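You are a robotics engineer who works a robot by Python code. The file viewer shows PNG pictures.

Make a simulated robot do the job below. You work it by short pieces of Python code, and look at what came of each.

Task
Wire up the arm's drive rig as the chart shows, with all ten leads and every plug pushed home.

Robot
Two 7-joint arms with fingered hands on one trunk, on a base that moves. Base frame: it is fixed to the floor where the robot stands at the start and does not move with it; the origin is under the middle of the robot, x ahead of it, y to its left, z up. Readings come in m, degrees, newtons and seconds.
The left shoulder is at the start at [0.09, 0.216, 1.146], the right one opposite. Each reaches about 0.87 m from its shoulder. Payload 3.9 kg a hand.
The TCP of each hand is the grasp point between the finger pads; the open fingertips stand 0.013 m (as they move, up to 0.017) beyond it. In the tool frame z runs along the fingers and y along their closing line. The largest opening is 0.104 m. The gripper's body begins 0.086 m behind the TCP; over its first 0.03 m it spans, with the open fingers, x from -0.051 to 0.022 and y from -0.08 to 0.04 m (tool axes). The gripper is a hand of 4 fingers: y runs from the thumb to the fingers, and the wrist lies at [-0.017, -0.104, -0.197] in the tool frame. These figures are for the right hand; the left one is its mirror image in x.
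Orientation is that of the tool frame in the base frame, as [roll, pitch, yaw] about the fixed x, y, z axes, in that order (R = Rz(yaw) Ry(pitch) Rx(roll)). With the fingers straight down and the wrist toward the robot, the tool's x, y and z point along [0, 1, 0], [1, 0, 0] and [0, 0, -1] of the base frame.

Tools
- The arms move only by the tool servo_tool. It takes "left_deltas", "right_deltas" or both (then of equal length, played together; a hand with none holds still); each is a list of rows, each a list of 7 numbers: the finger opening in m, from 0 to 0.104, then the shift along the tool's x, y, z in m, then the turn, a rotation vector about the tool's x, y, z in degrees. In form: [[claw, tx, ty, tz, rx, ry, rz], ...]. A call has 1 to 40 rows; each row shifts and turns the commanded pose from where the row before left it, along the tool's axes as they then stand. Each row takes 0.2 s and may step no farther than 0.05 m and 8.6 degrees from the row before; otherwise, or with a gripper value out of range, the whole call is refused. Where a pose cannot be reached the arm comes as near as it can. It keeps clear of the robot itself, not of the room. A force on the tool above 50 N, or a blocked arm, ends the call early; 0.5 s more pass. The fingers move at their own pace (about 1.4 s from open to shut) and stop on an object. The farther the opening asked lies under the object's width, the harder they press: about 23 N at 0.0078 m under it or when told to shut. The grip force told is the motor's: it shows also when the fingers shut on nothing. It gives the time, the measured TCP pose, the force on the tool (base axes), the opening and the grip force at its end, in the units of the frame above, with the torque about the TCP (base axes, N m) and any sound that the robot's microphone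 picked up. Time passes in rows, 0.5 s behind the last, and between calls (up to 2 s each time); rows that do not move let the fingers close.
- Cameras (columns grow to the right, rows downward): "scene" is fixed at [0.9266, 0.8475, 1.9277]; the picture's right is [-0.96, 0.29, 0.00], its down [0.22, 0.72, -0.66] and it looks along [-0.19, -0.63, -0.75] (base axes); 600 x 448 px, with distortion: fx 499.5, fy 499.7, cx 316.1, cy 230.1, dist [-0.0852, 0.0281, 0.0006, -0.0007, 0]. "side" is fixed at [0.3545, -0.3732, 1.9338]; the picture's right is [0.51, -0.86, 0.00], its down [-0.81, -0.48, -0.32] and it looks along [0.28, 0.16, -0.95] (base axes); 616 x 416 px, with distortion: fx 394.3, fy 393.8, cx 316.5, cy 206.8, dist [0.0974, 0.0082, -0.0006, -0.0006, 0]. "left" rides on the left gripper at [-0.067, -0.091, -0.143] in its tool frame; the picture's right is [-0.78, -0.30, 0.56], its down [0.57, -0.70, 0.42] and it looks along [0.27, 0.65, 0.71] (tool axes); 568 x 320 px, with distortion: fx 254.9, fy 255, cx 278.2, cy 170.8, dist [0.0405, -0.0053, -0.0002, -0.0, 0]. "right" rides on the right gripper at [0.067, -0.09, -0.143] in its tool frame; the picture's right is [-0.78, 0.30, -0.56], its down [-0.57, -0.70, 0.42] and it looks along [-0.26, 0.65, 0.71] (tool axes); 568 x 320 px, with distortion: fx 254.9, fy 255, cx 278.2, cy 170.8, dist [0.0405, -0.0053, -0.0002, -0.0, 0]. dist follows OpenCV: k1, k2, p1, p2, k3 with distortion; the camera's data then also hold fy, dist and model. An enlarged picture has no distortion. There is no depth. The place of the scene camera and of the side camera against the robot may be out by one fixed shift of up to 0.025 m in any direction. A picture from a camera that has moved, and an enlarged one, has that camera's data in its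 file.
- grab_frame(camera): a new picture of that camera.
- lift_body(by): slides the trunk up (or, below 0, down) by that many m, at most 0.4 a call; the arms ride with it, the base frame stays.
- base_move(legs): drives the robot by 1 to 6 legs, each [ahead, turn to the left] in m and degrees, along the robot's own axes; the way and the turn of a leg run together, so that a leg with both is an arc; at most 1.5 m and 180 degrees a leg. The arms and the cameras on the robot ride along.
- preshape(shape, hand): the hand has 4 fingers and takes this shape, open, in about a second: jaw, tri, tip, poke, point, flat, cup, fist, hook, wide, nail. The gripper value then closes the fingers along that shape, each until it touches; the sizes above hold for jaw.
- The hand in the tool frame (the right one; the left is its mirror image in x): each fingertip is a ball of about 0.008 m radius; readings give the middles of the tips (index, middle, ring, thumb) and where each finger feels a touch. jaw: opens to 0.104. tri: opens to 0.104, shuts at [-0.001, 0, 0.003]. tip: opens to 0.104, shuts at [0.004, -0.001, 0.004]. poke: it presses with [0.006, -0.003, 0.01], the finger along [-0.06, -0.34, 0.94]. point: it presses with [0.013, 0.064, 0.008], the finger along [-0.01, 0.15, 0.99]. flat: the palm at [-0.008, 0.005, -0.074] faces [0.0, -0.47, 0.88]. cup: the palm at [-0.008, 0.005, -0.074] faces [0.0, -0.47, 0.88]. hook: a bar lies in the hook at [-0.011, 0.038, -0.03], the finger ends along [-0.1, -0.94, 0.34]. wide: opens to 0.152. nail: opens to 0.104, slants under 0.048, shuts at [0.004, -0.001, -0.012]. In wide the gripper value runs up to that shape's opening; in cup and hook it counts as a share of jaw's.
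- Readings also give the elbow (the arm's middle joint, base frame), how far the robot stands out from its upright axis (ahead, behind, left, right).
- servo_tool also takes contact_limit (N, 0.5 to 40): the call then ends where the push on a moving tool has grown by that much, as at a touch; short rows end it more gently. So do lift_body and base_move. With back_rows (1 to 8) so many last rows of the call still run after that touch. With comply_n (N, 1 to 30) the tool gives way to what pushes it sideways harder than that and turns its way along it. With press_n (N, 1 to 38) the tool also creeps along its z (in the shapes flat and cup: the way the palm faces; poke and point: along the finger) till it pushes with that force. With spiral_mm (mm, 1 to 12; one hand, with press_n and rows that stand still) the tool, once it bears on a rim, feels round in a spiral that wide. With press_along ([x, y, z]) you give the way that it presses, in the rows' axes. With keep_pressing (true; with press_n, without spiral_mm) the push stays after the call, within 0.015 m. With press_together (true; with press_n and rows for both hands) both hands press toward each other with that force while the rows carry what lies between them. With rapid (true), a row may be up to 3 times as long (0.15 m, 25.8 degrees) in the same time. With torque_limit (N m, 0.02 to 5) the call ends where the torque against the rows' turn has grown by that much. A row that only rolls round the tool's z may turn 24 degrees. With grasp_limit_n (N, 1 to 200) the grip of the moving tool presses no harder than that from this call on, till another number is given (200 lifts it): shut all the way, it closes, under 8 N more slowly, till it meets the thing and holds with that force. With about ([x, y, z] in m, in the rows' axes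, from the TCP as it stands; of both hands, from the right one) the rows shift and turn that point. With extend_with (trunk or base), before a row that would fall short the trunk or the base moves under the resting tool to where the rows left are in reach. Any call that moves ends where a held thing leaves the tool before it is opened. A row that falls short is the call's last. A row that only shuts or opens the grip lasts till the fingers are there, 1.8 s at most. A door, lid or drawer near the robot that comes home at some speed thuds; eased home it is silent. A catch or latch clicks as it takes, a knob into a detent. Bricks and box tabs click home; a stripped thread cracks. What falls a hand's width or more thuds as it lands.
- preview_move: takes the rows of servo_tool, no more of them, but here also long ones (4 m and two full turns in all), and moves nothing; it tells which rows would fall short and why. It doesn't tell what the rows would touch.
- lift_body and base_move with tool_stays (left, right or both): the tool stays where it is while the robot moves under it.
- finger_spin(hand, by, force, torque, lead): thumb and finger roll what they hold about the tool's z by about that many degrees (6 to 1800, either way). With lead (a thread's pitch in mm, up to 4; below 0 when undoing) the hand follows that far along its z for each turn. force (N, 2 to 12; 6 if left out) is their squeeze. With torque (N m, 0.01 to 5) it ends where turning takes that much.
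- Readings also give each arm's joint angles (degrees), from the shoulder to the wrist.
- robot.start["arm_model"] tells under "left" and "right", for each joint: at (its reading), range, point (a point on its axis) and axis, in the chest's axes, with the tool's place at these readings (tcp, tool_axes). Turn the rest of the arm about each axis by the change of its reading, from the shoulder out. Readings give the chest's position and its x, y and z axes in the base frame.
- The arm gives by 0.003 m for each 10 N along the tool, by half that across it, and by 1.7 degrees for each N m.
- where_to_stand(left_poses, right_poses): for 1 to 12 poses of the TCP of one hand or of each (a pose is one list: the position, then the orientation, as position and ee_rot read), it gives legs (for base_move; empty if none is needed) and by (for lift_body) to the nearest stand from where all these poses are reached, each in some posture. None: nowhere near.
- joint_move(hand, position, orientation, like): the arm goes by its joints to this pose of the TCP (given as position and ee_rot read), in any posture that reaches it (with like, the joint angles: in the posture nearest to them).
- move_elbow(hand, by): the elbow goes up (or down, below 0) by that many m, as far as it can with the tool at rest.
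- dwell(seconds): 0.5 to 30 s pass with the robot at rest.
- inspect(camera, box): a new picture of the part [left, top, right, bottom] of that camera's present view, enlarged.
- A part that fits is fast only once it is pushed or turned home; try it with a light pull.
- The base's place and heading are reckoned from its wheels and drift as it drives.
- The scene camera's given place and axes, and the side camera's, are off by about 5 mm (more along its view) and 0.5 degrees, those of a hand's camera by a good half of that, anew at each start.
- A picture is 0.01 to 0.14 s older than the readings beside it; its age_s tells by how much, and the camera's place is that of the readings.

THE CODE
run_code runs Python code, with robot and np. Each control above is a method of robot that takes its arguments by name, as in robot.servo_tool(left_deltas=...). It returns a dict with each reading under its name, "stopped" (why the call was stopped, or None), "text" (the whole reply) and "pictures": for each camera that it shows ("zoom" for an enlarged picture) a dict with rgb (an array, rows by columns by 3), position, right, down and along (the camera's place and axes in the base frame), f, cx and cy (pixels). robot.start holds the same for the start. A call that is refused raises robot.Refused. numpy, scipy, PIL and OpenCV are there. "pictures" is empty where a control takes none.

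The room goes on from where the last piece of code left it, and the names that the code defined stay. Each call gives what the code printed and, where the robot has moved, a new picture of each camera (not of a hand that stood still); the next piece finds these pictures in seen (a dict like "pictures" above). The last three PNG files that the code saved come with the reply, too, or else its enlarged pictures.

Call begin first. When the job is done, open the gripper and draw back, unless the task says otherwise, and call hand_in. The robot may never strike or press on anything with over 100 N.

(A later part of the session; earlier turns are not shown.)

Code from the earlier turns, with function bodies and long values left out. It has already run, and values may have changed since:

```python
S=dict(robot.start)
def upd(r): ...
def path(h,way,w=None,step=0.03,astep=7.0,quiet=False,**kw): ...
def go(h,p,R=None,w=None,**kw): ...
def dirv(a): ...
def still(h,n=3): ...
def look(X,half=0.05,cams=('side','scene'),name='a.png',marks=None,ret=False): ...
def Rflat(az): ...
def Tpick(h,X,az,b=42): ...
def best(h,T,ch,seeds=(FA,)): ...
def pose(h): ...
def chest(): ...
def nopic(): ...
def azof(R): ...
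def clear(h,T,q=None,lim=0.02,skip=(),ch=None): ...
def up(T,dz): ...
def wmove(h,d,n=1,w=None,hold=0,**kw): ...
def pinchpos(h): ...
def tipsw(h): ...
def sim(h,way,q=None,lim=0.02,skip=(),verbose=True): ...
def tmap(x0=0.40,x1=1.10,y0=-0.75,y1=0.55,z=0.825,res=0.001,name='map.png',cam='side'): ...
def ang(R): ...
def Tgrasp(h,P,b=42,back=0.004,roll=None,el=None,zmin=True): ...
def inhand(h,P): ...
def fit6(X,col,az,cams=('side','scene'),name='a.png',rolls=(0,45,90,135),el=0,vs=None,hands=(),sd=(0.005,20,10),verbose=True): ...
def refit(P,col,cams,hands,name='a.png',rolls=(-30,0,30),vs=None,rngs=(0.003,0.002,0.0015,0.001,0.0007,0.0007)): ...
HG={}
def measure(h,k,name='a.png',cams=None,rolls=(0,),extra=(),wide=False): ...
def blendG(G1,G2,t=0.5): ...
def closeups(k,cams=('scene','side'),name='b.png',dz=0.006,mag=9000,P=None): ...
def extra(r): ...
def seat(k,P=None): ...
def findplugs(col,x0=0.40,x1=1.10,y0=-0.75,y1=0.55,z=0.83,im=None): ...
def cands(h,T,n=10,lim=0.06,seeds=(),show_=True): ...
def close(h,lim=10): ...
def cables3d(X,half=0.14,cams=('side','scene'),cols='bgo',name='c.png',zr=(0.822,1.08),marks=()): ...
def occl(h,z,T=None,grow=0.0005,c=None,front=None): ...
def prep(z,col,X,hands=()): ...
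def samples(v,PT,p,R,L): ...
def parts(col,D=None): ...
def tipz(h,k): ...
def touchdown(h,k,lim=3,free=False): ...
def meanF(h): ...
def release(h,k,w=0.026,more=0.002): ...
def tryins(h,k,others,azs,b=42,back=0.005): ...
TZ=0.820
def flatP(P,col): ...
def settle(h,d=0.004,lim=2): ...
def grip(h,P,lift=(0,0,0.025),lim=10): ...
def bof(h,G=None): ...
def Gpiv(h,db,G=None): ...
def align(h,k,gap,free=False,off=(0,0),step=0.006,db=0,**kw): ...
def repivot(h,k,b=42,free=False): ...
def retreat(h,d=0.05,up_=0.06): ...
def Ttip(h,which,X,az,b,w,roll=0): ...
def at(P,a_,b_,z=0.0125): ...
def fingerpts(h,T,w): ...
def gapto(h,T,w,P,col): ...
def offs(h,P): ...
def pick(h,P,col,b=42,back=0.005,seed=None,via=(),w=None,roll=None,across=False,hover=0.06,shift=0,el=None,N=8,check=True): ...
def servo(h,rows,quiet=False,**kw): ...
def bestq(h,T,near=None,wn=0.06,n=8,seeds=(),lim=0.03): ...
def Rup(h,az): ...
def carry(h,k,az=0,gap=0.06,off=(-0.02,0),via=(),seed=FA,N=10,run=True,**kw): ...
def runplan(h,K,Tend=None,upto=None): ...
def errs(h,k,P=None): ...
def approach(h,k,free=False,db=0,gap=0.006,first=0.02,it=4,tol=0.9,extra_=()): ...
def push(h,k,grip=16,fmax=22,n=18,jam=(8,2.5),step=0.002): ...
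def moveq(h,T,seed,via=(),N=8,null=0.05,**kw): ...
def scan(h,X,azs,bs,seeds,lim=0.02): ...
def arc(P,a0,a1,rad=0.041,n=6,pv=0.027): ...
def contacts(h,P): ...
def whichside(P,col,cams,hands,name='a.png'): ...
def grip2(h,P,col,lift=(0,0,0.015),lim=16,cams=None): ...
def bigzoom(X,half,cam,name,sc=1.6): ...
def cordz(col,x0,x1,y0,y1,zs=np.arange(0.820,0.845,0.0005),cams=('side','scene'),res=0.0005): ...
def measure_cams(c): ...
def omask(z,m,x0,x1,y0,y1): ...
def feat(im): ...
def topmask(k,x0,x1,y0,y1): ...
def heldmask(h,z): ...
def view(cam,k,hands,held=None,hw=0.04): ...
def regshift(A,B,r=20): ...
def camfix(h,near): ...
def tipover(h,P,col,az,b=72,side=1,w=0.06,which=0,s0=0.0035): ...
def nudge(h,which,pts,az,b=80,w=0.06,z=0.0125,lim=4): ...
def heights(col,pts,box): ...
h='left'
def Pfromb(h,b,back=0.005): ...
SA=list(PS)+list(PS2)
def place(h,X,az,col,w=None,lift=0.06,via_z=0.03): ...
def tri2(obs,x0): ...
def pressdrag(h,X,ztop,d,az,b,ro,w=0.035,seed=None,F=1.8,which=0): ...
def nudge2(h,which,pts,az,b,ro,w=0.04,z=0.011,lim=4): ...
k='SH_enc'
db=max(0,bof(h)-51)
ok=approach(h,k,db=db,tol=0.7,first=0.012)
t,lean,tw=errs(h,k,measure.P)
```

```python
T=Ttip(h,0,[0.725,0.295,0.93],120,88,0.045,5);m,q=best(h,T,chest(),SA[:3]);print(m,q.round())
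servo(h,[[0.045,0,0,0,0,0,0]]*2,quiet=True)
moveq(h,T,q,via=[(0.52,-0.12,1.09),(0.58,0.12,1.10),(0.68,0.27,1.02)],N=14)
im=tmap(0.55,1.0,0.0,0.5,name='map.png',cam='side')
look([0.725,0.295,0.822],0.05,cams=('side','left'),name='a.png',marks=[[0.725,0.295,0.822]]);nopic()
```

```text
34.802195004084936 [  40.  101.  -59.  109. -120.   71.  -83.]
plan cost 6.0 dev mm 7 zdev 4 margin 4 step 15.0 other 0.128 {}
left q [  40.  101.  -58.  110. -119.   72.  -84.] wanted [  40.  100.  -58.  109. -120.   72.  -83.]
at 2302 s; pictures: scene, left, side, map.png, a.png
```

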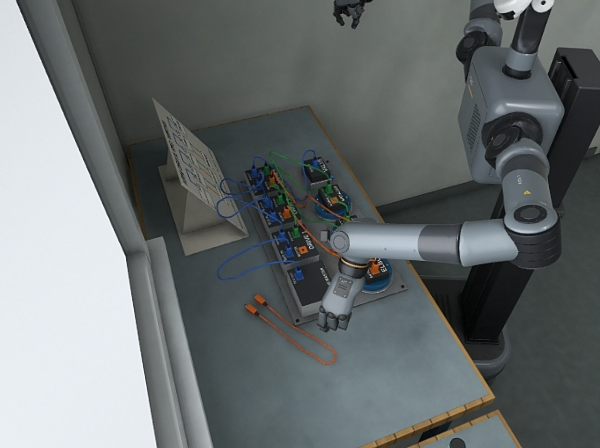

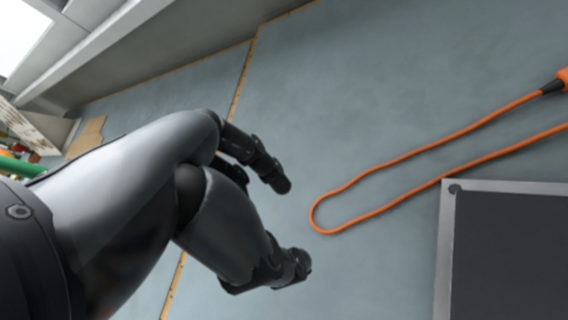

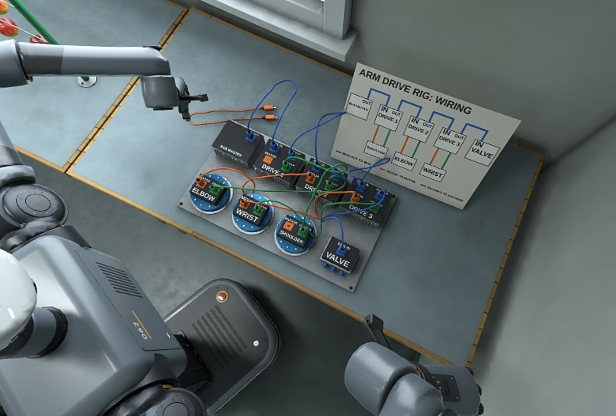

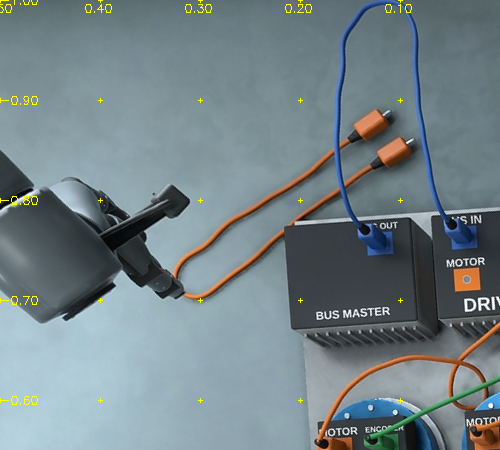

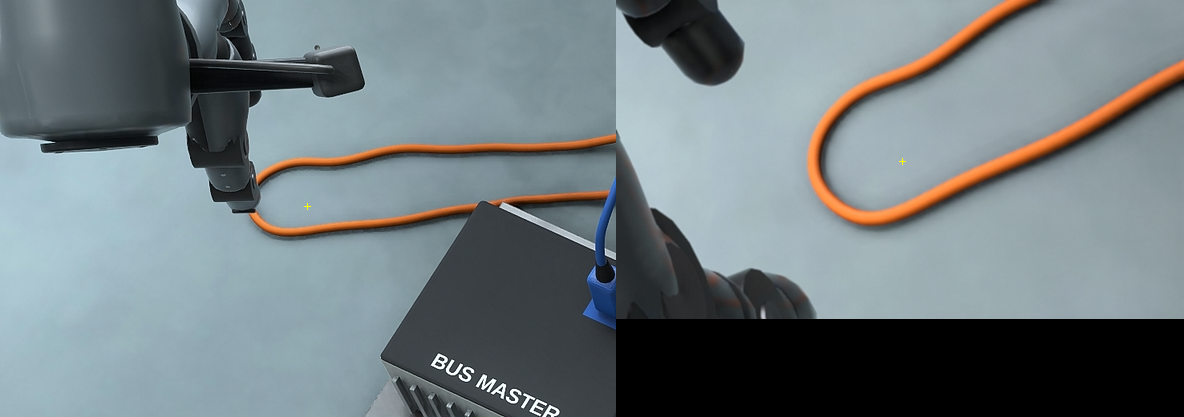

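```python
T0=Ttip(h,0,[0.727,0.297,TZ+0.008],120,88,0.045,5);T1=(T0[0]+[-0.145,0.165,0],T0[1])
q,m,e,w=sim(h,[up(T0,0.03),T0,T1],lim=0.02)
if e<0.003:
    go(h,*up(T0,0.02),step=0.015,quiet=True);still(h,1)
    r=go(h,*up(T0,-0.005),step=0.002,contact_limit=2,quiet=True);print(tipsw(h),meanF(h),bool(r.get('stopped')))
    R=pose(h)[1];dn=(R.T@np.array([0,0,-1.])).tolist()
    r=wmove(h,[-0.05,0.057,0],n=15,press_n=1.5,press_along=dn);print(tipsw(h),S[h+'_ft_force'],r.get('stopped'))
look(tipsw(h)[0],0.06,cams=('side','left'),name='a.png');nopic()
```

```text
sim margin 25 err 0.0 q [  14  118  -70  115 -139   37  -63] {}
[[0.7264 0.2955 0.8307]
 [0.6786 0.2587 0.8355]] [ 0.39  0.28 -0.11] True
[[0.6758 0.3515 0.8287]
 [0.628  0.3146 0.8333]] [0.6, -0.1, 1.5] None
at 2310 s; pictures: scene, left, side, a.png
```

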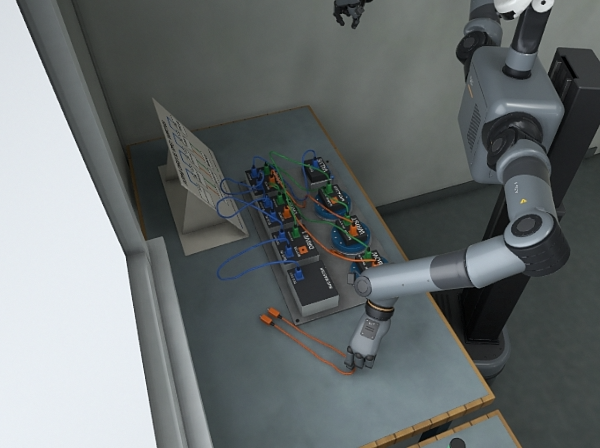

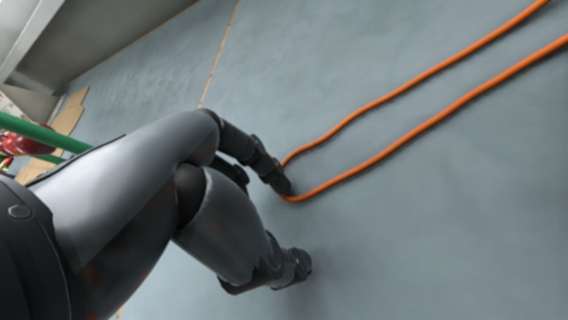

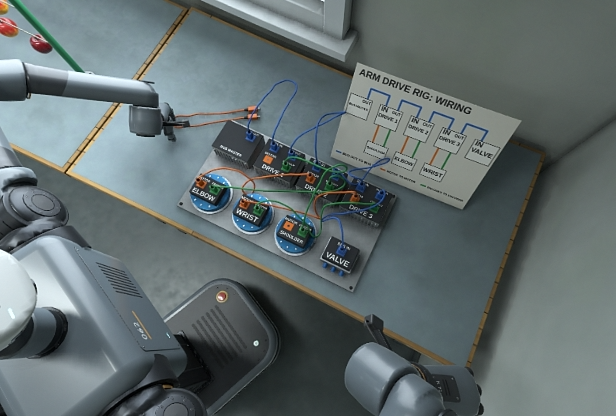

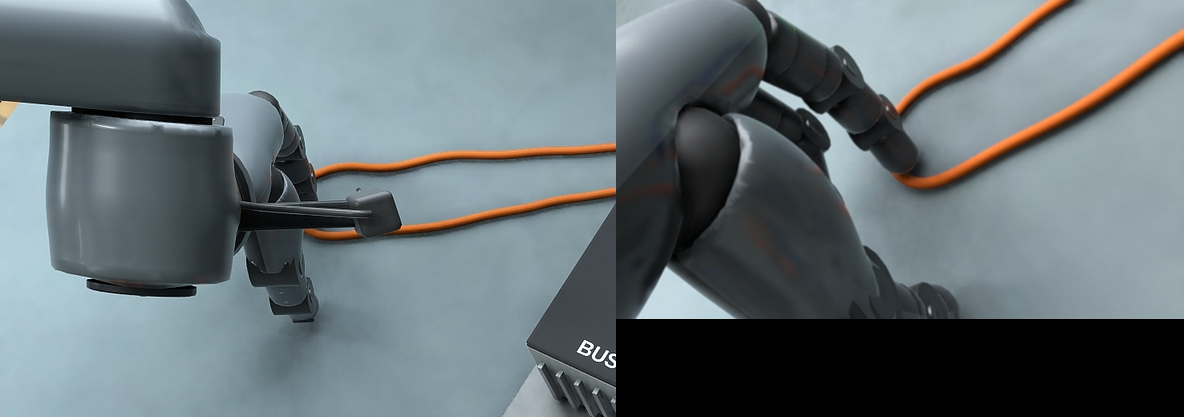

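```python
r=wmove(h,[-0.03,0.075,0],n=16,press_n=1.5,press_along=dn)
r=wmove(h,[-0.075,0.06,0],n=18,press_n=1.5,press_along=dn);print(tipsw(h),S[h+'_ft_force'],r.get('stopped'))
wmove(h,[0.004,-0.004,0.06],n=6)
im=tmap(0.45,1.0,0.1,0.6,name='map.png',cam='side');nopic()
```

```text
[[0.5723 0.486  0.8272]
 [0.523  0.4491 0.8333]] [1.0, -0.6, 1.5] None
at 2319 s; pictures: scene, left, side, map.png
```

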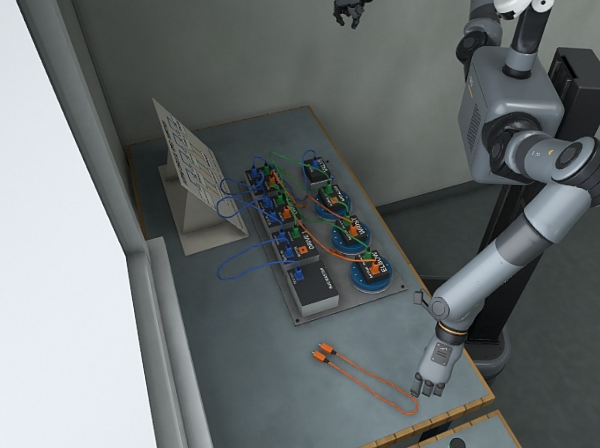

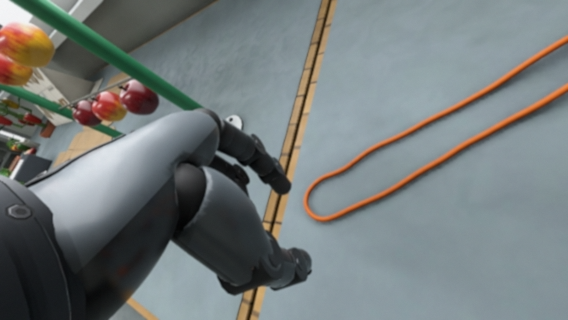

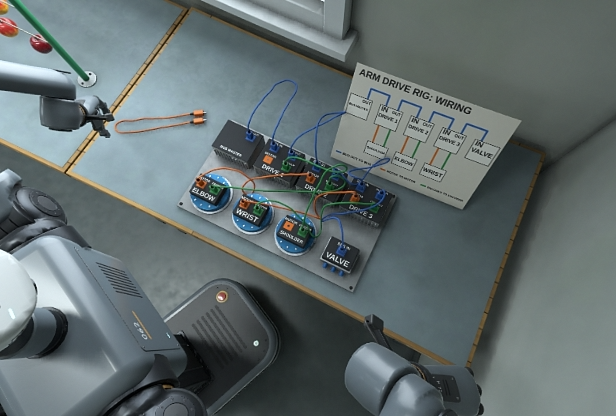

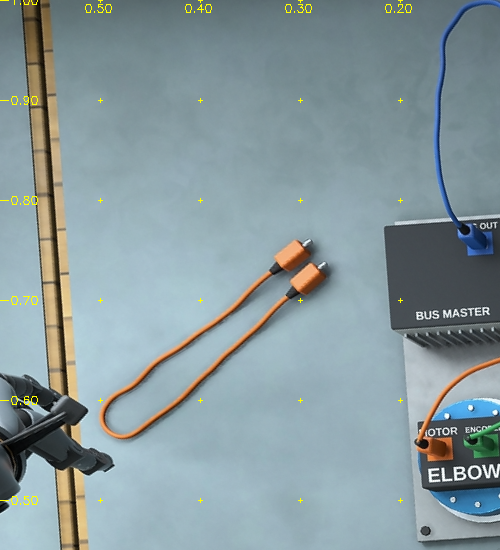

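```python
Of=fit6([0.744,0.306,TZ+0.0075],'o',-50,cams=('side','scene'),rolls=(0,),name=None,sd=(0.002,8,4))
On=fit6([0.722,0.289,TZ+0.0075],'o',-50,cams=('side','scene'),rolls=(0,),name=None,sd=(0.002,8,4))
az=(azof(Of[1])+azof(On[1]))/2;a=dirv(az)[:2];s=dirv(az-90)[:2];Mid=(Of[0][:2]+On[0][:2])/2;print(az,Mid,(On[0]-Of[0])[:2]@s,(On[0]-Of[0])[:2]@a)
if abs(az+50)<12 and 0.022<(On[0]-Of[0])[:2]@s<0.035:
    nudge2(h,0,[Mid+x*a+y*s for x,y in ((0.036,0),(0.024,0.001),(0.023,0.015),(0.009,0.015),(0.0,0.022),(0.0,0.055))],az+180,92,5,w=0.05,z=0.0115)
    wmove(h,[0.02,0.05,0.04],n=5)
look([0.72,0.29,0.83],0.07,cams=('side','scene','left'),name='a.png');nopic()
```

```text
o p=[0.7435 0.3055 0.8281] az=-51.5 el=0.1 roll=4.6 ['side', 'scene'] [53.4 50.5] coarse 1793 alts [(104, 5)]
o p=[0.7203 0.29   0.8283] az=-48.4 el=0.6 roll=2.0 ['side', 'scene'] [53.1 51.1] coarse 1807 alts [(104, 2)]
-49.945334913676675 [0.7319 0.2978] 0.027735593870092612 -0.003045287555372198
sim margin 19 err 0.0 q [  35   87  -61  109 -132   75  -61] {}
down [[0.755, 0.2718, 0.8302], [0.7099, 0.2229, 0.8354]]
nudge end [0.6918 0.2652 0.8289] stops False False [-1.0, 0.3, 0.4]
at 2335 s; pictures: scene, left, side, a.png
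```

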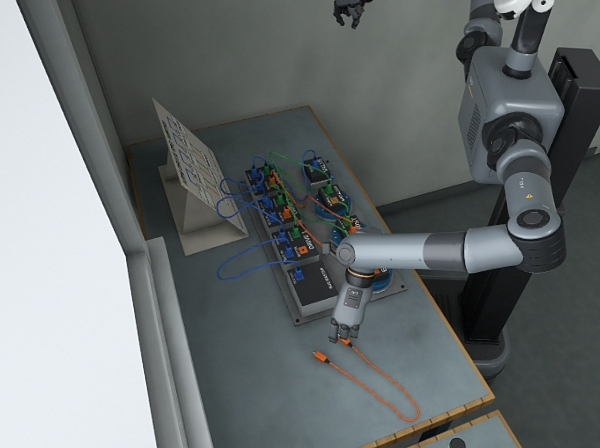

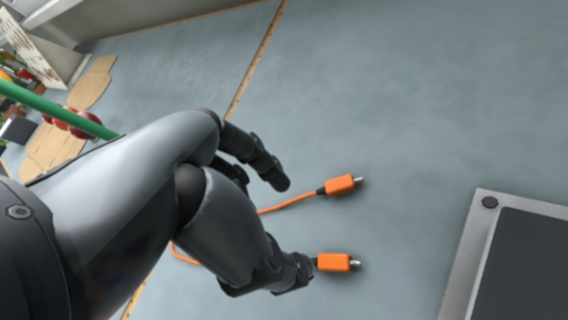

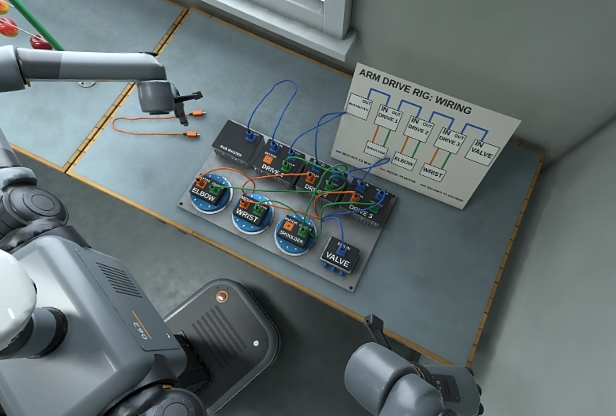

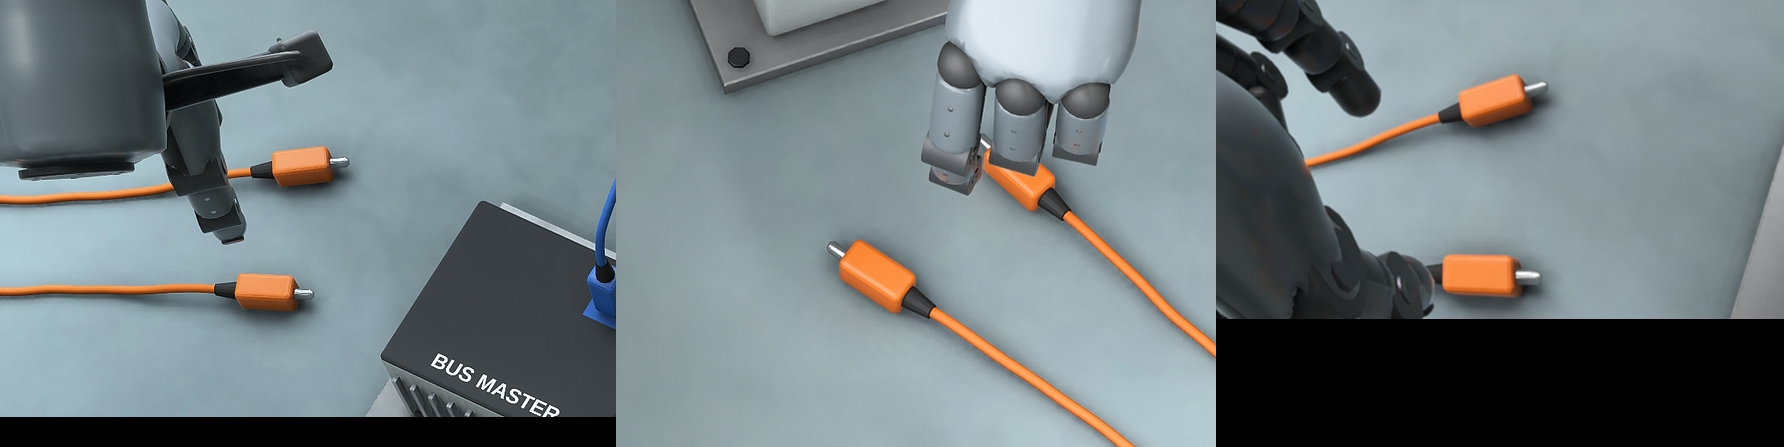

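```python
Pt=(np.array([0.7435,0.3055,TZ+0.0075]),Rflat(-51.5));Pr=(Pt[0],Rflat(128.5))
pick(h,Pr,'o',b=88,back=-0.003,hover=0.05,w=0.024)
ok=grip2(h,Pt,'o',cams=('left','side'))
if ok:
    way=[Tpick(h,[0.72,0.38,0.97],128,80),Tpick(h,[0.70,0.44,1.10],130,65)]
    q,m,e,w=sim(h,way)
    if e<0.003:
        path(h,way,step=0.012,astep=3)
        upd(robot.lift_body(by=0.22));print(chest()[0],pinchpos(h))
        robot.dwell(seconds=1)
look([0.68,0.38,0.85],0.15,cams=('side','scene'),name='b.png');nopic()
```

```text
sim margin 31 err 0.0 q [  32   84  -56   91 -133   70  -77] {}
at [-1.  -0.6  0.1] tips z [0.8301 0.8319]
tips z [0.829  0.8308]
plug centre from pinch: ahead -2.8 left 1.0 up -2.4
tips z [0.8289 0.832 ] [ 0.76 -0.32  2.95] plug centre from pinch: ahead 3.3 left 0.3 up -3.3
left p=[0.7397, 0.3142, 0.834] F=[0.3, 1.7, 4.9] w=0.0067 g=12.7 q=[33, 84, -57, 91, -133, 70, -77] | left_touch: [[-0.0069, 0.0078, 0.0074], -, -, [-0.0008, -0.008, 0.0027]]
contact span 15.3 (array([-0.0062,  0.0059,  0.0046]), array([-0.0017, -0.0086,  0.0025]))
o p=[0.745  0.3046 0.8397] az=-55.3 el=-3.0 roll=-13.9 ['left', 'side'] [3.  1.8] alts [(5, -14)]
contacts [array([-3.7,  6.5,  3.4]), array([-5.3, -8.2,  2.1])] b -89
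sim margin 22 err 0.0 q [  42  114  -47   98 -117   93 -111] {}
left p=[0.696, 0.4445, 1.1046] F=[0.1, 0.2, -1.0] w=0.0055 g=16.1 q=[40, 114, -46, 98, -117, 92, -111] | left_touch: [[-0.0059, 0.006, 0.0047], -, -, [-0.0029, -0.0082, 0.0029]]
[ 0.1158 -0.0006  1.4576] [0.701  0.4403 1.3178]
at 2363 s; pictures: scene, right, left, side, a.png, b.png
```

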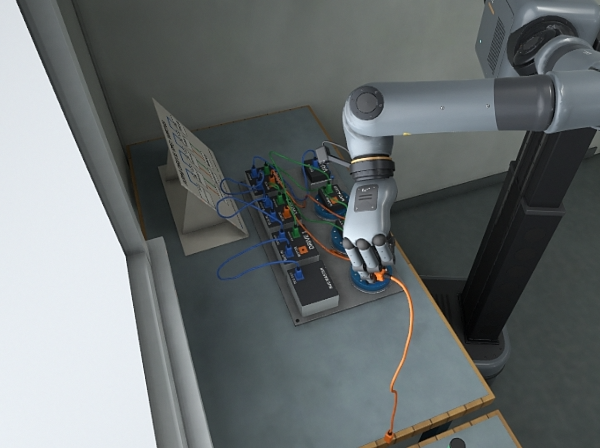

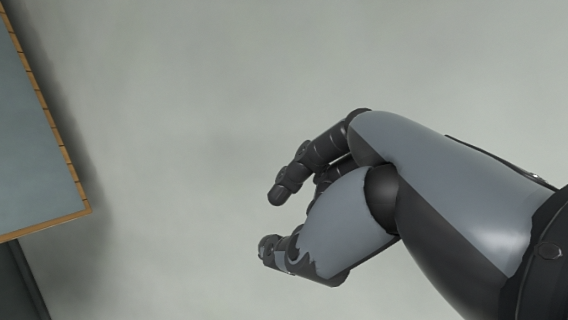

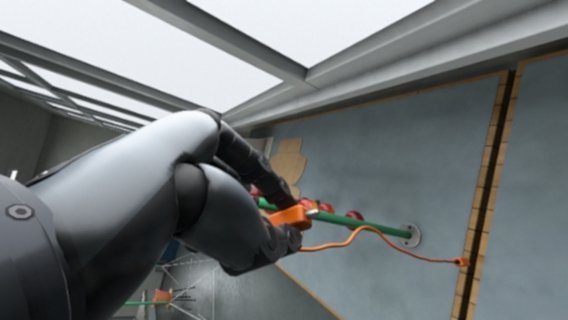

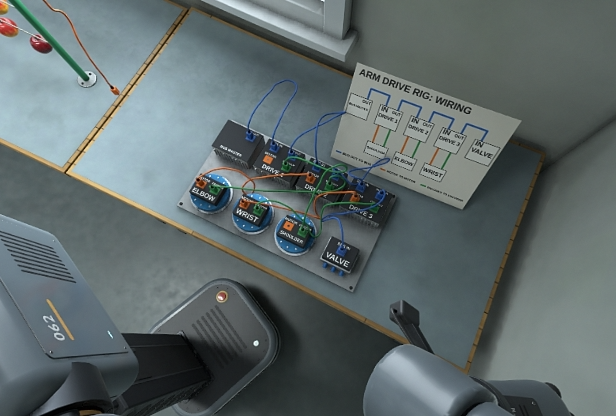

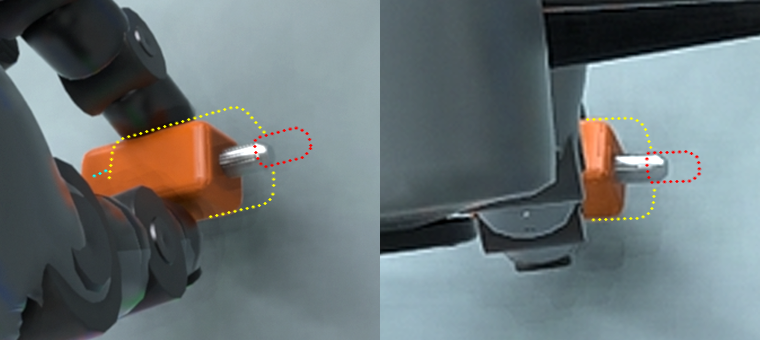

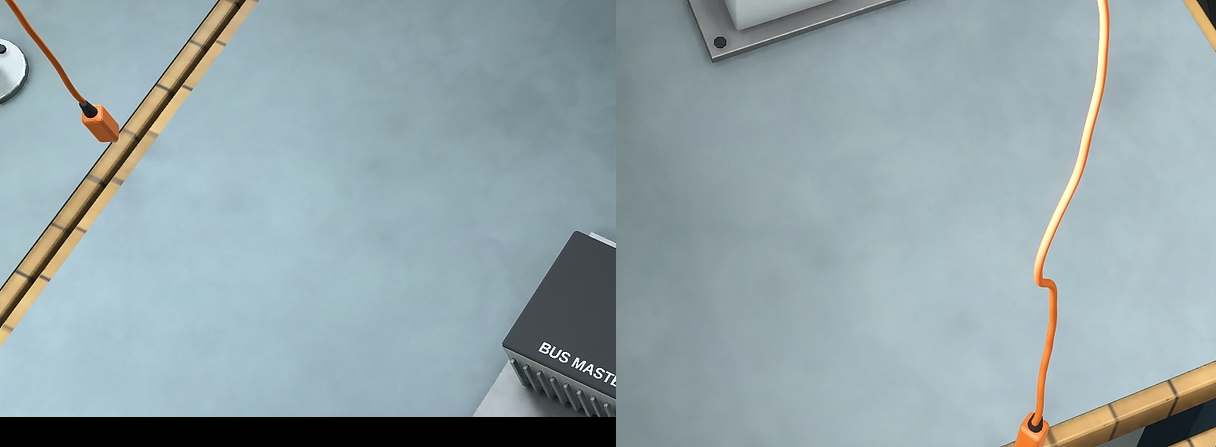

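```python
way=[Tpick(h,[0.76,0.35,1.325],128,65),Tpick(h,[0.89,0.33,1.325],122,65)]
q,m,e,w=sim(h,way+[Tpick(h,[0.90,0.31,1.28],122,65),Tpick(h,[0.91,0.20,1.22],118,70)],lim=0.03)
if e<0.003:
    path(h,way,step=0.008,astep=3);robot.dwell(seconds=2)
look([0.83,0.42,0.85],0.15,cams=('side','scene'),name='b.png');nopic()
```

```text
sim margin 7 err 0.0 q [  81   55  -84   47 -125   85 -112] {}
left p=[0.8877, 0.336, 1.3322] F=[-0.3, 0.9, 0.3] w=0.0053 g=16.4 q=[71, 70, -54, 56, -144, 97, -130] | left_touch: [[-0.0061, 0.0058, 0.0058], -, -, [-0.0004, -0.0081, 0.0037]]
at 2374 s; pictures: scene, left, side, b.png
```

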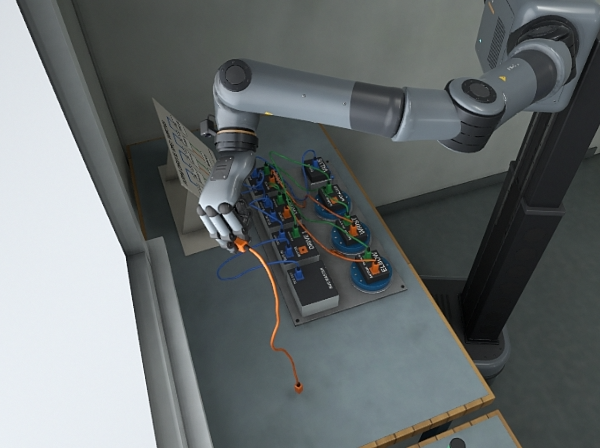

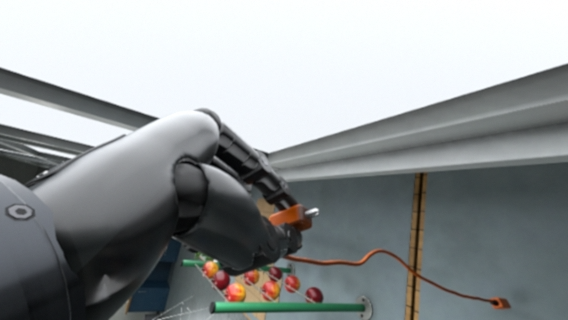

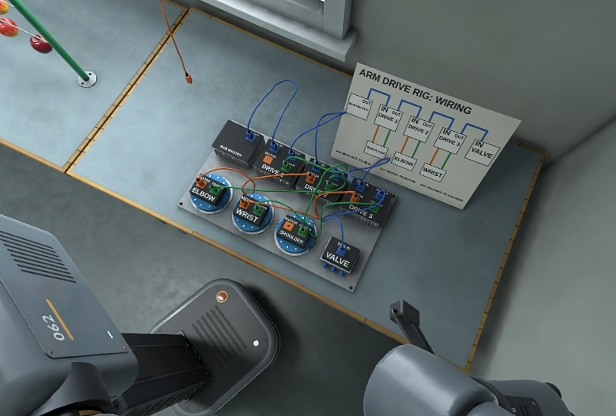

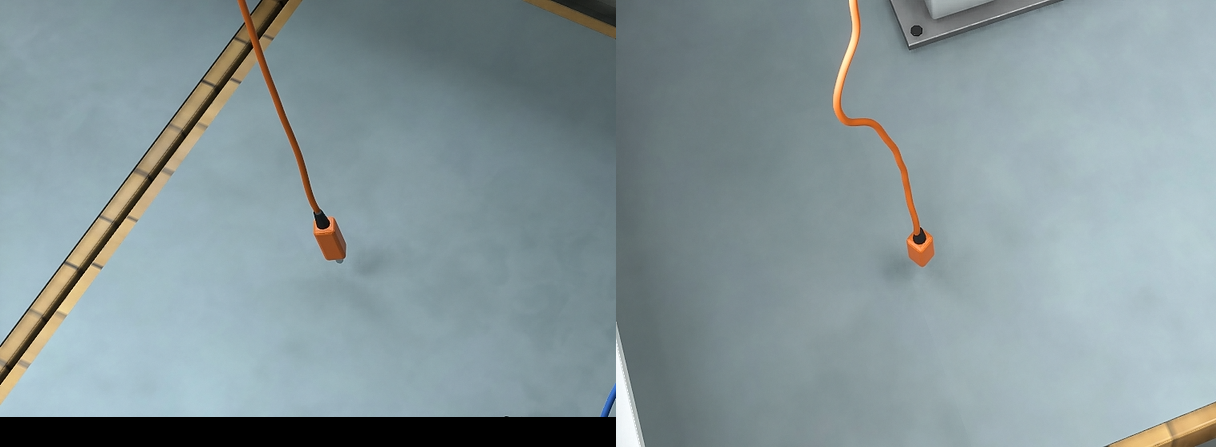

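```python
way=[Tpick(h,[0.90,0.39,1.325],122,65),Tpick(h,[0.905,0.37,1.295],122,65),Tpick(h,[0.915,0.26,1.26],120,68),Tpick(h,[0.91,0.20,1.21],118,70)]
q,m,e,w=sim(h,way,lim=0.03)
if e<0.003:
    path(h,way,step=0.008,astep=3);robot.dwell(seconds=1)
look([0.83,0.38,0.85],0.15,cams=('side','scene'),name='b.png');nopic()
```

```text
sim margin 23 err 0.0 q [  79   54  -83   45 -126   84 -112] {}
left p=[0.9071, 0.2044, 1.2124] F=[0.5, 0.1, 0.9] w=0.0046 g=16.3 q=[71, 54, -63, 48, -141, 89, -115] | left_touch: [[-0.0059, 0.0062, 0.0052], -, -, [-0.0026, -0.0079, 0.0034]]
at 2385 s; pictures: scene, left, side, b.png
```

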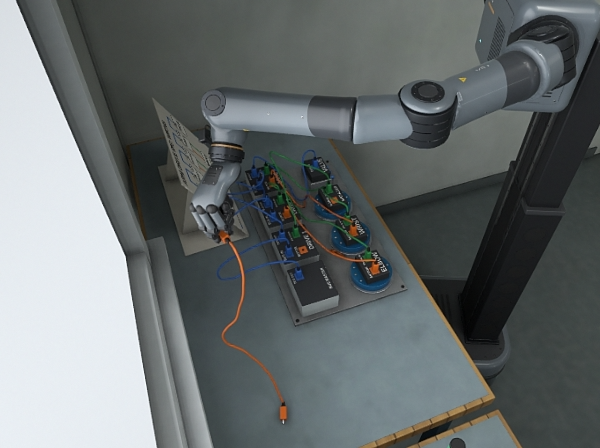

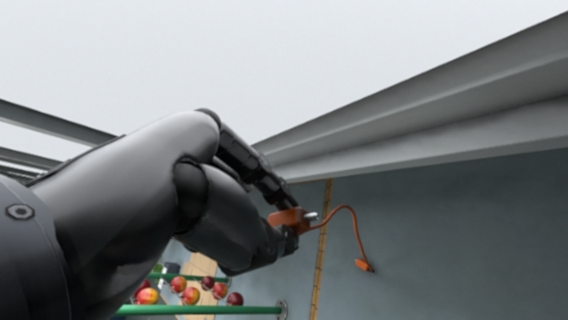

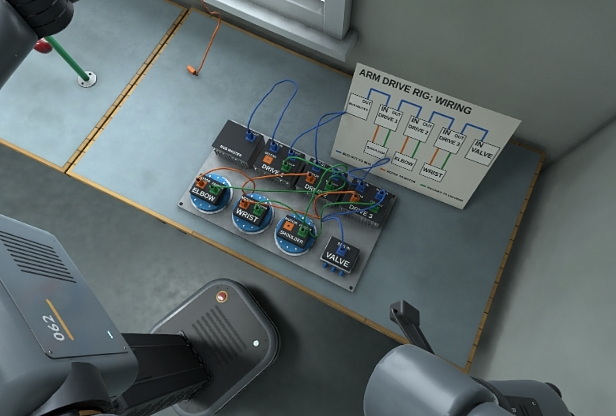

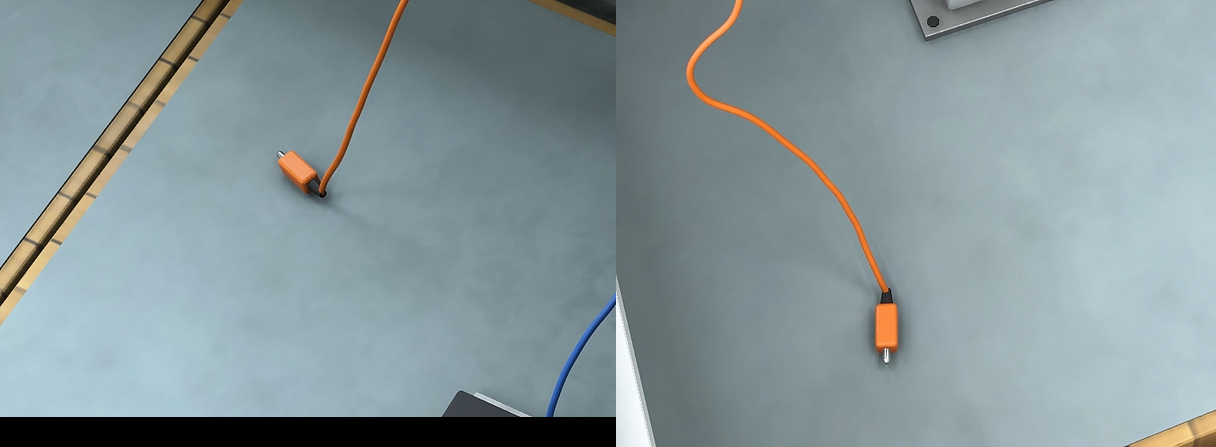

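```python
way=[Tpick(h,[0.90,0.17,1.19],118,70),Tpick(h,[0.80,0.19,1.22],125,75)]
q,m,e,w=sim(h,way,lim=0.03)
if e<0.003:
    path(h,way,step=0.01,astep=3)
    upd(robot.lift_body(by=-0.10));print(chest()[0],pinchpos(h))
    way=[Tpick(h,[0.72,0.28,1.08],140,80)]
    path(h,way,step=0.01,astep=3);upd(robot.lift_body(by=-0.12));print(chest()[0],pinchpos(h))
    way=[Tpick(h,[0.66,0.42,0.90],160,85)]
    q,m,e,w=sim(h,way,lim=0.03)
    if e<0.003:path(h,way,step=0.01,astep=3)
look([0.75,0.38,0.85],0.18,cams=('side','scene'),name='b.png');nopic()
```

```text
sim margin 17 err 0.0 q [  75   72  -77   82 -124   98  -90] {}
left p=[0.797, 0.1948, 1.225] F=[-0.5, -1.3, 0.4] w=0.0046 g=15.4 q=[62, 70, -59, 84, -133, 104, -94] | left_touch: [[-0.0062, 0.0064, 0.0046], -, -, [-0.0016, -0.0082, 0.0032]]
[ 0.1148 -0.0005  1.3606] [0.7989 0.189  1.1225]
left p=[0.7174, 0.2848, 1.0828] F=[0.3, -0.5, -0.1] w=0.0046 g=16.0 q=[47, 88, -56, 99, -124, 99, -75] | left_touch: [[-0.0055, 0.0059, 0.0048], -, -, [-0.0021, -0.0076, 0.0021]]
[ 0.1157 -0.0001  1.2381] [0.7203 0.2813 0.9603]
sim margin 19 err 0.0 q [  34  103  -64   98 -115   80  -61] {}
left p=[0.6564, 0.4235, 0.9025] F=[-0.8, -0.1, -0.1] w=0.0046 g=16.0 q=[31, 103, -60, 97, -115, 80, -61] | left_touch: [[-0.0059, 0.0065, 0.0049], -, -, [-0.0018, -0.0082, 0.0023]]
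at 2401 s; pictures: scene, right, left, side, b.png
```

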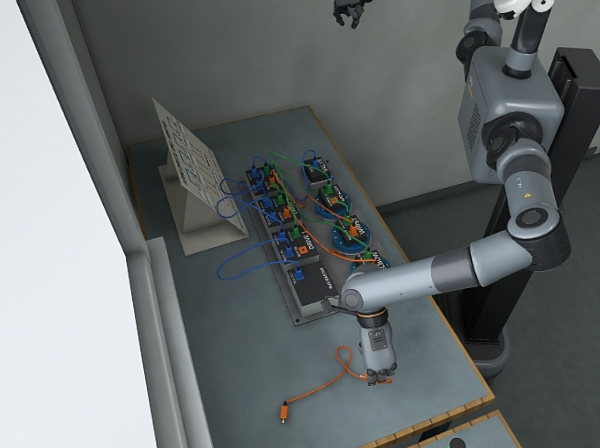

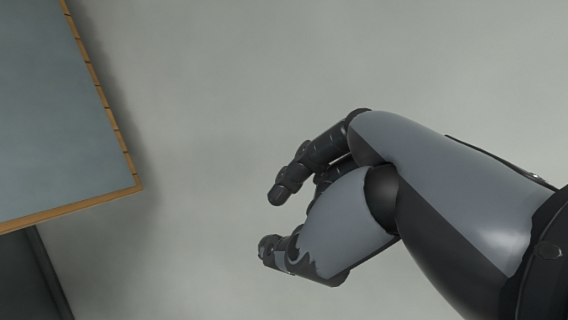

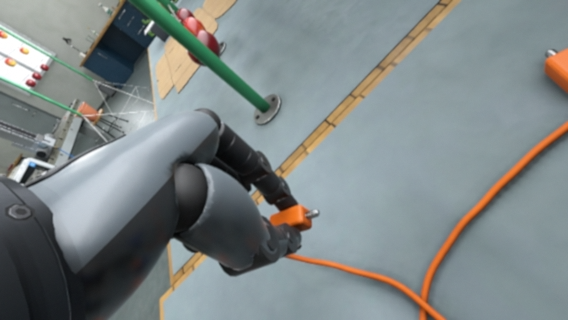

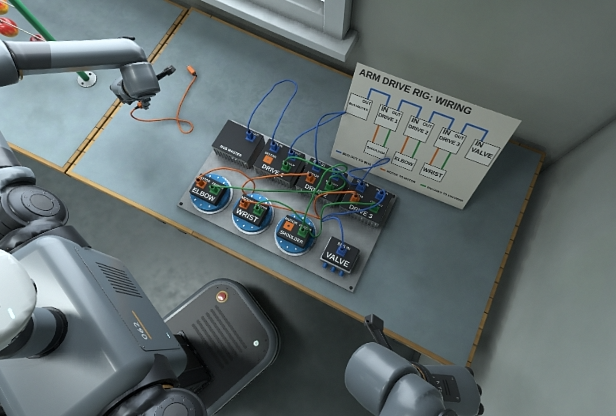

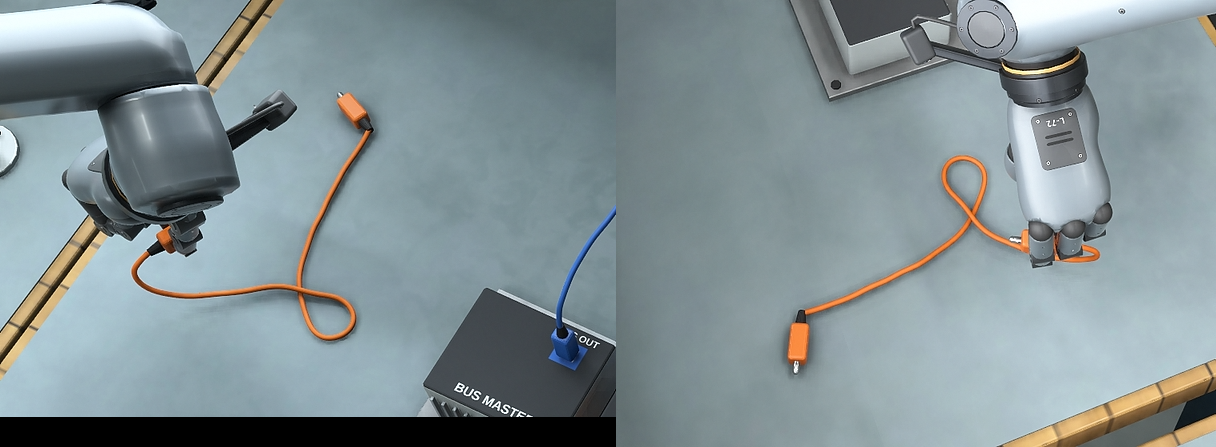

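```python
p,R=pose(h);Pn=refit((pinchpos(h)+dirv(160)*0.001+[0,0,-0.003],Rflat(-20)),'o',('left','side'),(h,),rolls=(0,),name='a.png');HG[h]=inhand(h,Pn)
P=place(h,[0.665,0.455],azof(Pn[1])-15,'o',via_z=0.04,lift=0.08)
F=fit6([0.85,0.425,TZ+0.0075],'o',72,cams=('side','scene'),rolls=(0,45),name='b.png')
for az in (azof(F[1]),80,90,100,110):
    T=Tgrasp(h,(flatP(F,'o')[0],Rflat(az)),b=45,back=0.004,roll=2);m,q=best(h,T,chest(),SA[:4]);print(round(az),round(m),None if q is None else q.round(),clear(h,T,q,0.02))
nopic()
```

```text
o p=[0.6612 0.4212 0.8944] az=-23.1 el=1.2 roll=-0.8 ['left', 'side'] [19.3 27.9] alts [(47, -1)]
sim margin 39 err 0.0 q [  25   99  -63   93 -125   65  -67] {}
placed p=[0.6662 0.4555 0.8276] az=-38.1 el=0.4 roll=0.1 False
o p=[0.8598 0.4166 0.8284] az=67.6 el=-2.0 roll=-3.5 ['side', 'scene'] [46.2 51.3] coarse 1671 alts [(97, -3), (94, 79)]
68 -99 None []
80 10 [  65.   72. -105.   67. -154.   49. -110.] []
90 21 [  67.   65. -109.   58. -143.   54. -111.] []
100 31 [  67.   59. -110.   47. -133.   59. -113.] []
110 30 [  64.   52. -104.   32. -128.   64. -119.] []
at 2409 s; pictures: scene, left, side, a.png, b.png
```

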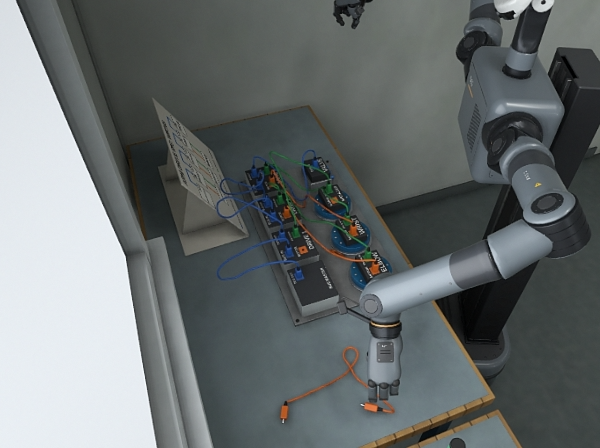

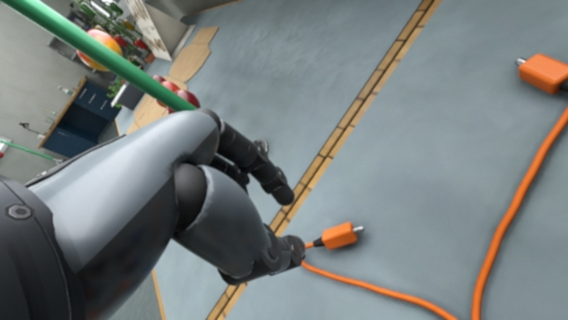

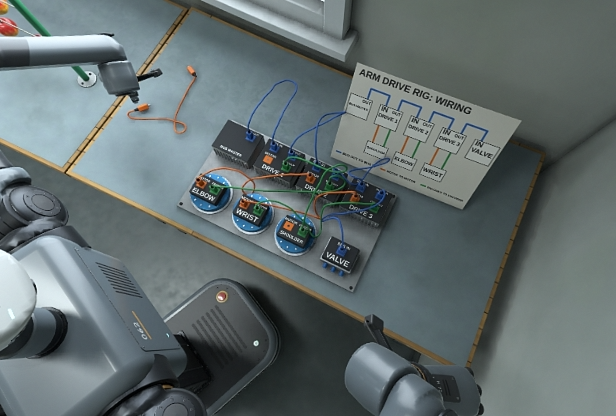

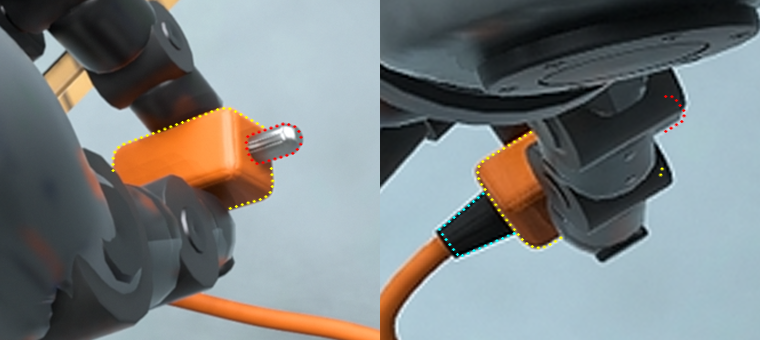

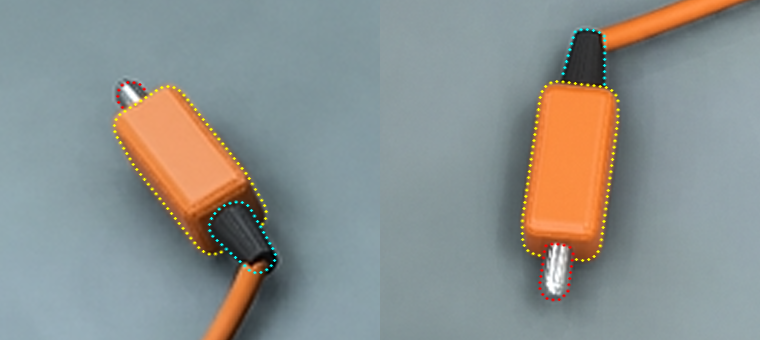

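```python
c0=F[0][:2];a=dirv(67.6)[:2];s=dirv(-22.4)[:2]
T=Ttip(h,0,[*(c0+0.013*a+0.026*s),TZ+0.08],100,85,0.055,6);m,q=best(h,T,chest(),SA[:4]);print(m,q.round())
servo(h,[[0.055,0,0,0,0,0,0]]*2,quiet=True);moveq(h,T,q,N=6)
nudge2(h,0,[c0+0.013*a+0.026*s,c0+0.013*a+0.008*s,c0+0.008*a-0.005*s],100,85,6,w=0.055,z=0.0115)
wmove(h,[0,0.03,0.03],n=3)
F=fit6([0.848,0.418,TZ+0.0075],'o',98,cams=('side','scene','left'),hands=(h,),rolls=(0,),name='b.png');nopic()
```

```text
31.501100273603242 [  54.   87.  -79.   59.  -98.   43. -140.]
plan cost 1.3 dev mm 1 zdev 3 margin 31 step 12.0 other 0.497 {}
left q [  48.   86.  -71.   59. -101.   44. -141.] wanted [  52.   86.  -76.   59.  -99.   43. -141.] 
sim margin 31 err 0.0 q [  43   84  -75   60 -104   36 -135] {}
down [[0.89, 0.4158, 0.8333], [0.8231, 0.3952, 0.8402]]
nudge end [0.8567 0.4262 0.8307] stops False False [-0.2, 0.2, -0.2]
o p=[0.8415 0.4172 0.8297] az=106.6 el=-1.6 roll=-1.6 ['side', 'scene', 'left'] [42.6 -0.  47. ] coarse 2054 alts [(90, -2)]
at 2425 s; pictures: scene, left, side, b.png
```

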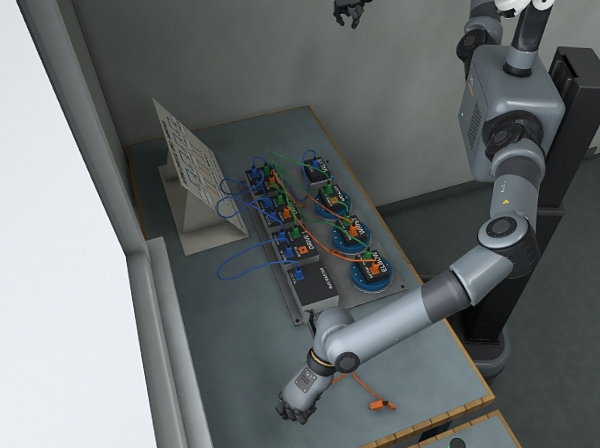

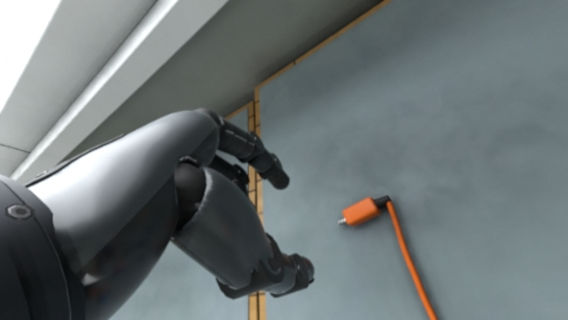

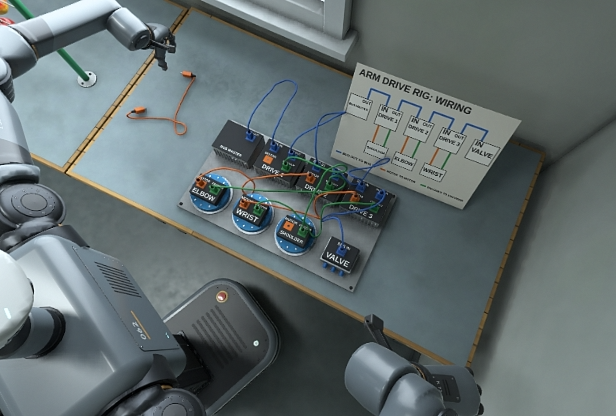

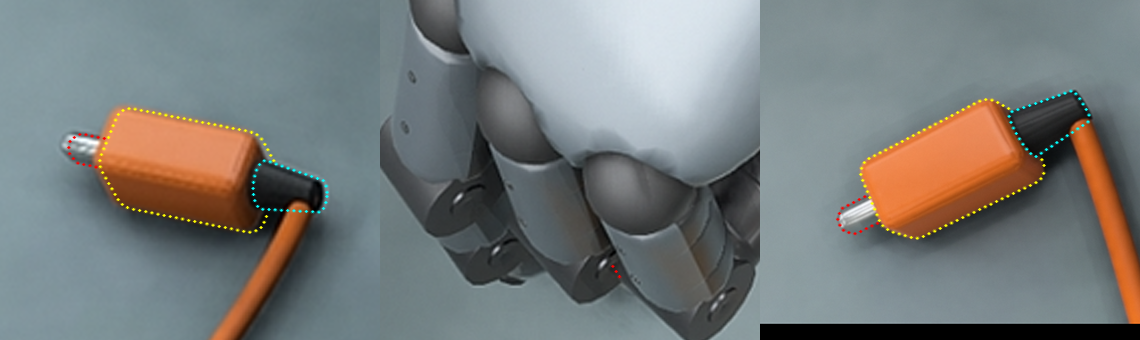

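```python
whichside(F,'o',('side','left'),(h,))
P=(np.array([0.8415,0.4178,TZ+0.0075]),Rflat(106.6))
servo(h,[[0.023,0,0,0,0,0,0]]*2,quiet=True)
pick(h,P,'o',b=45,back=0.004,seed=[67,59,-110,47,-133,59,-113],hover=0.06,N=6,w=0.024)
look(P[0],0.035,cams=('left','scene'),name='b.png');nopic()
```

```text
side [(0, np.float64(50.0), array([0.8421, 0.4198, 0.8276]), np.float64(107.4)), (90, np.float64(49.9), array([0.8421, 0.4197, 0.8276]), np.float64(107.3))]
left [(0, np.float64(45.4), array([0.8421, 0.4179, 0.8276]), np.float64(107.4)), (90, np.float64(45.5), array([0.8421, 0.4179, 0.8276]), np.float64(107.4))]
plan cost 1.0 dev mm 1 zdev 4 margin 28 step 8.0 other 0.479 {}
left q [  73.   67. -108.   57. -131.   68. -114.] wanted [  73.   67. -109.   57. -131.   69. -114.] 
at [-2.2  0.  -1.2] tips z [0.8313 0.8316]
tips z [0.8307 0.8314]
plug centre from pinch: ahead 5.6 left -1.5 up -4.1
at 2439 s; pictures: scene, left, side, b.png
```

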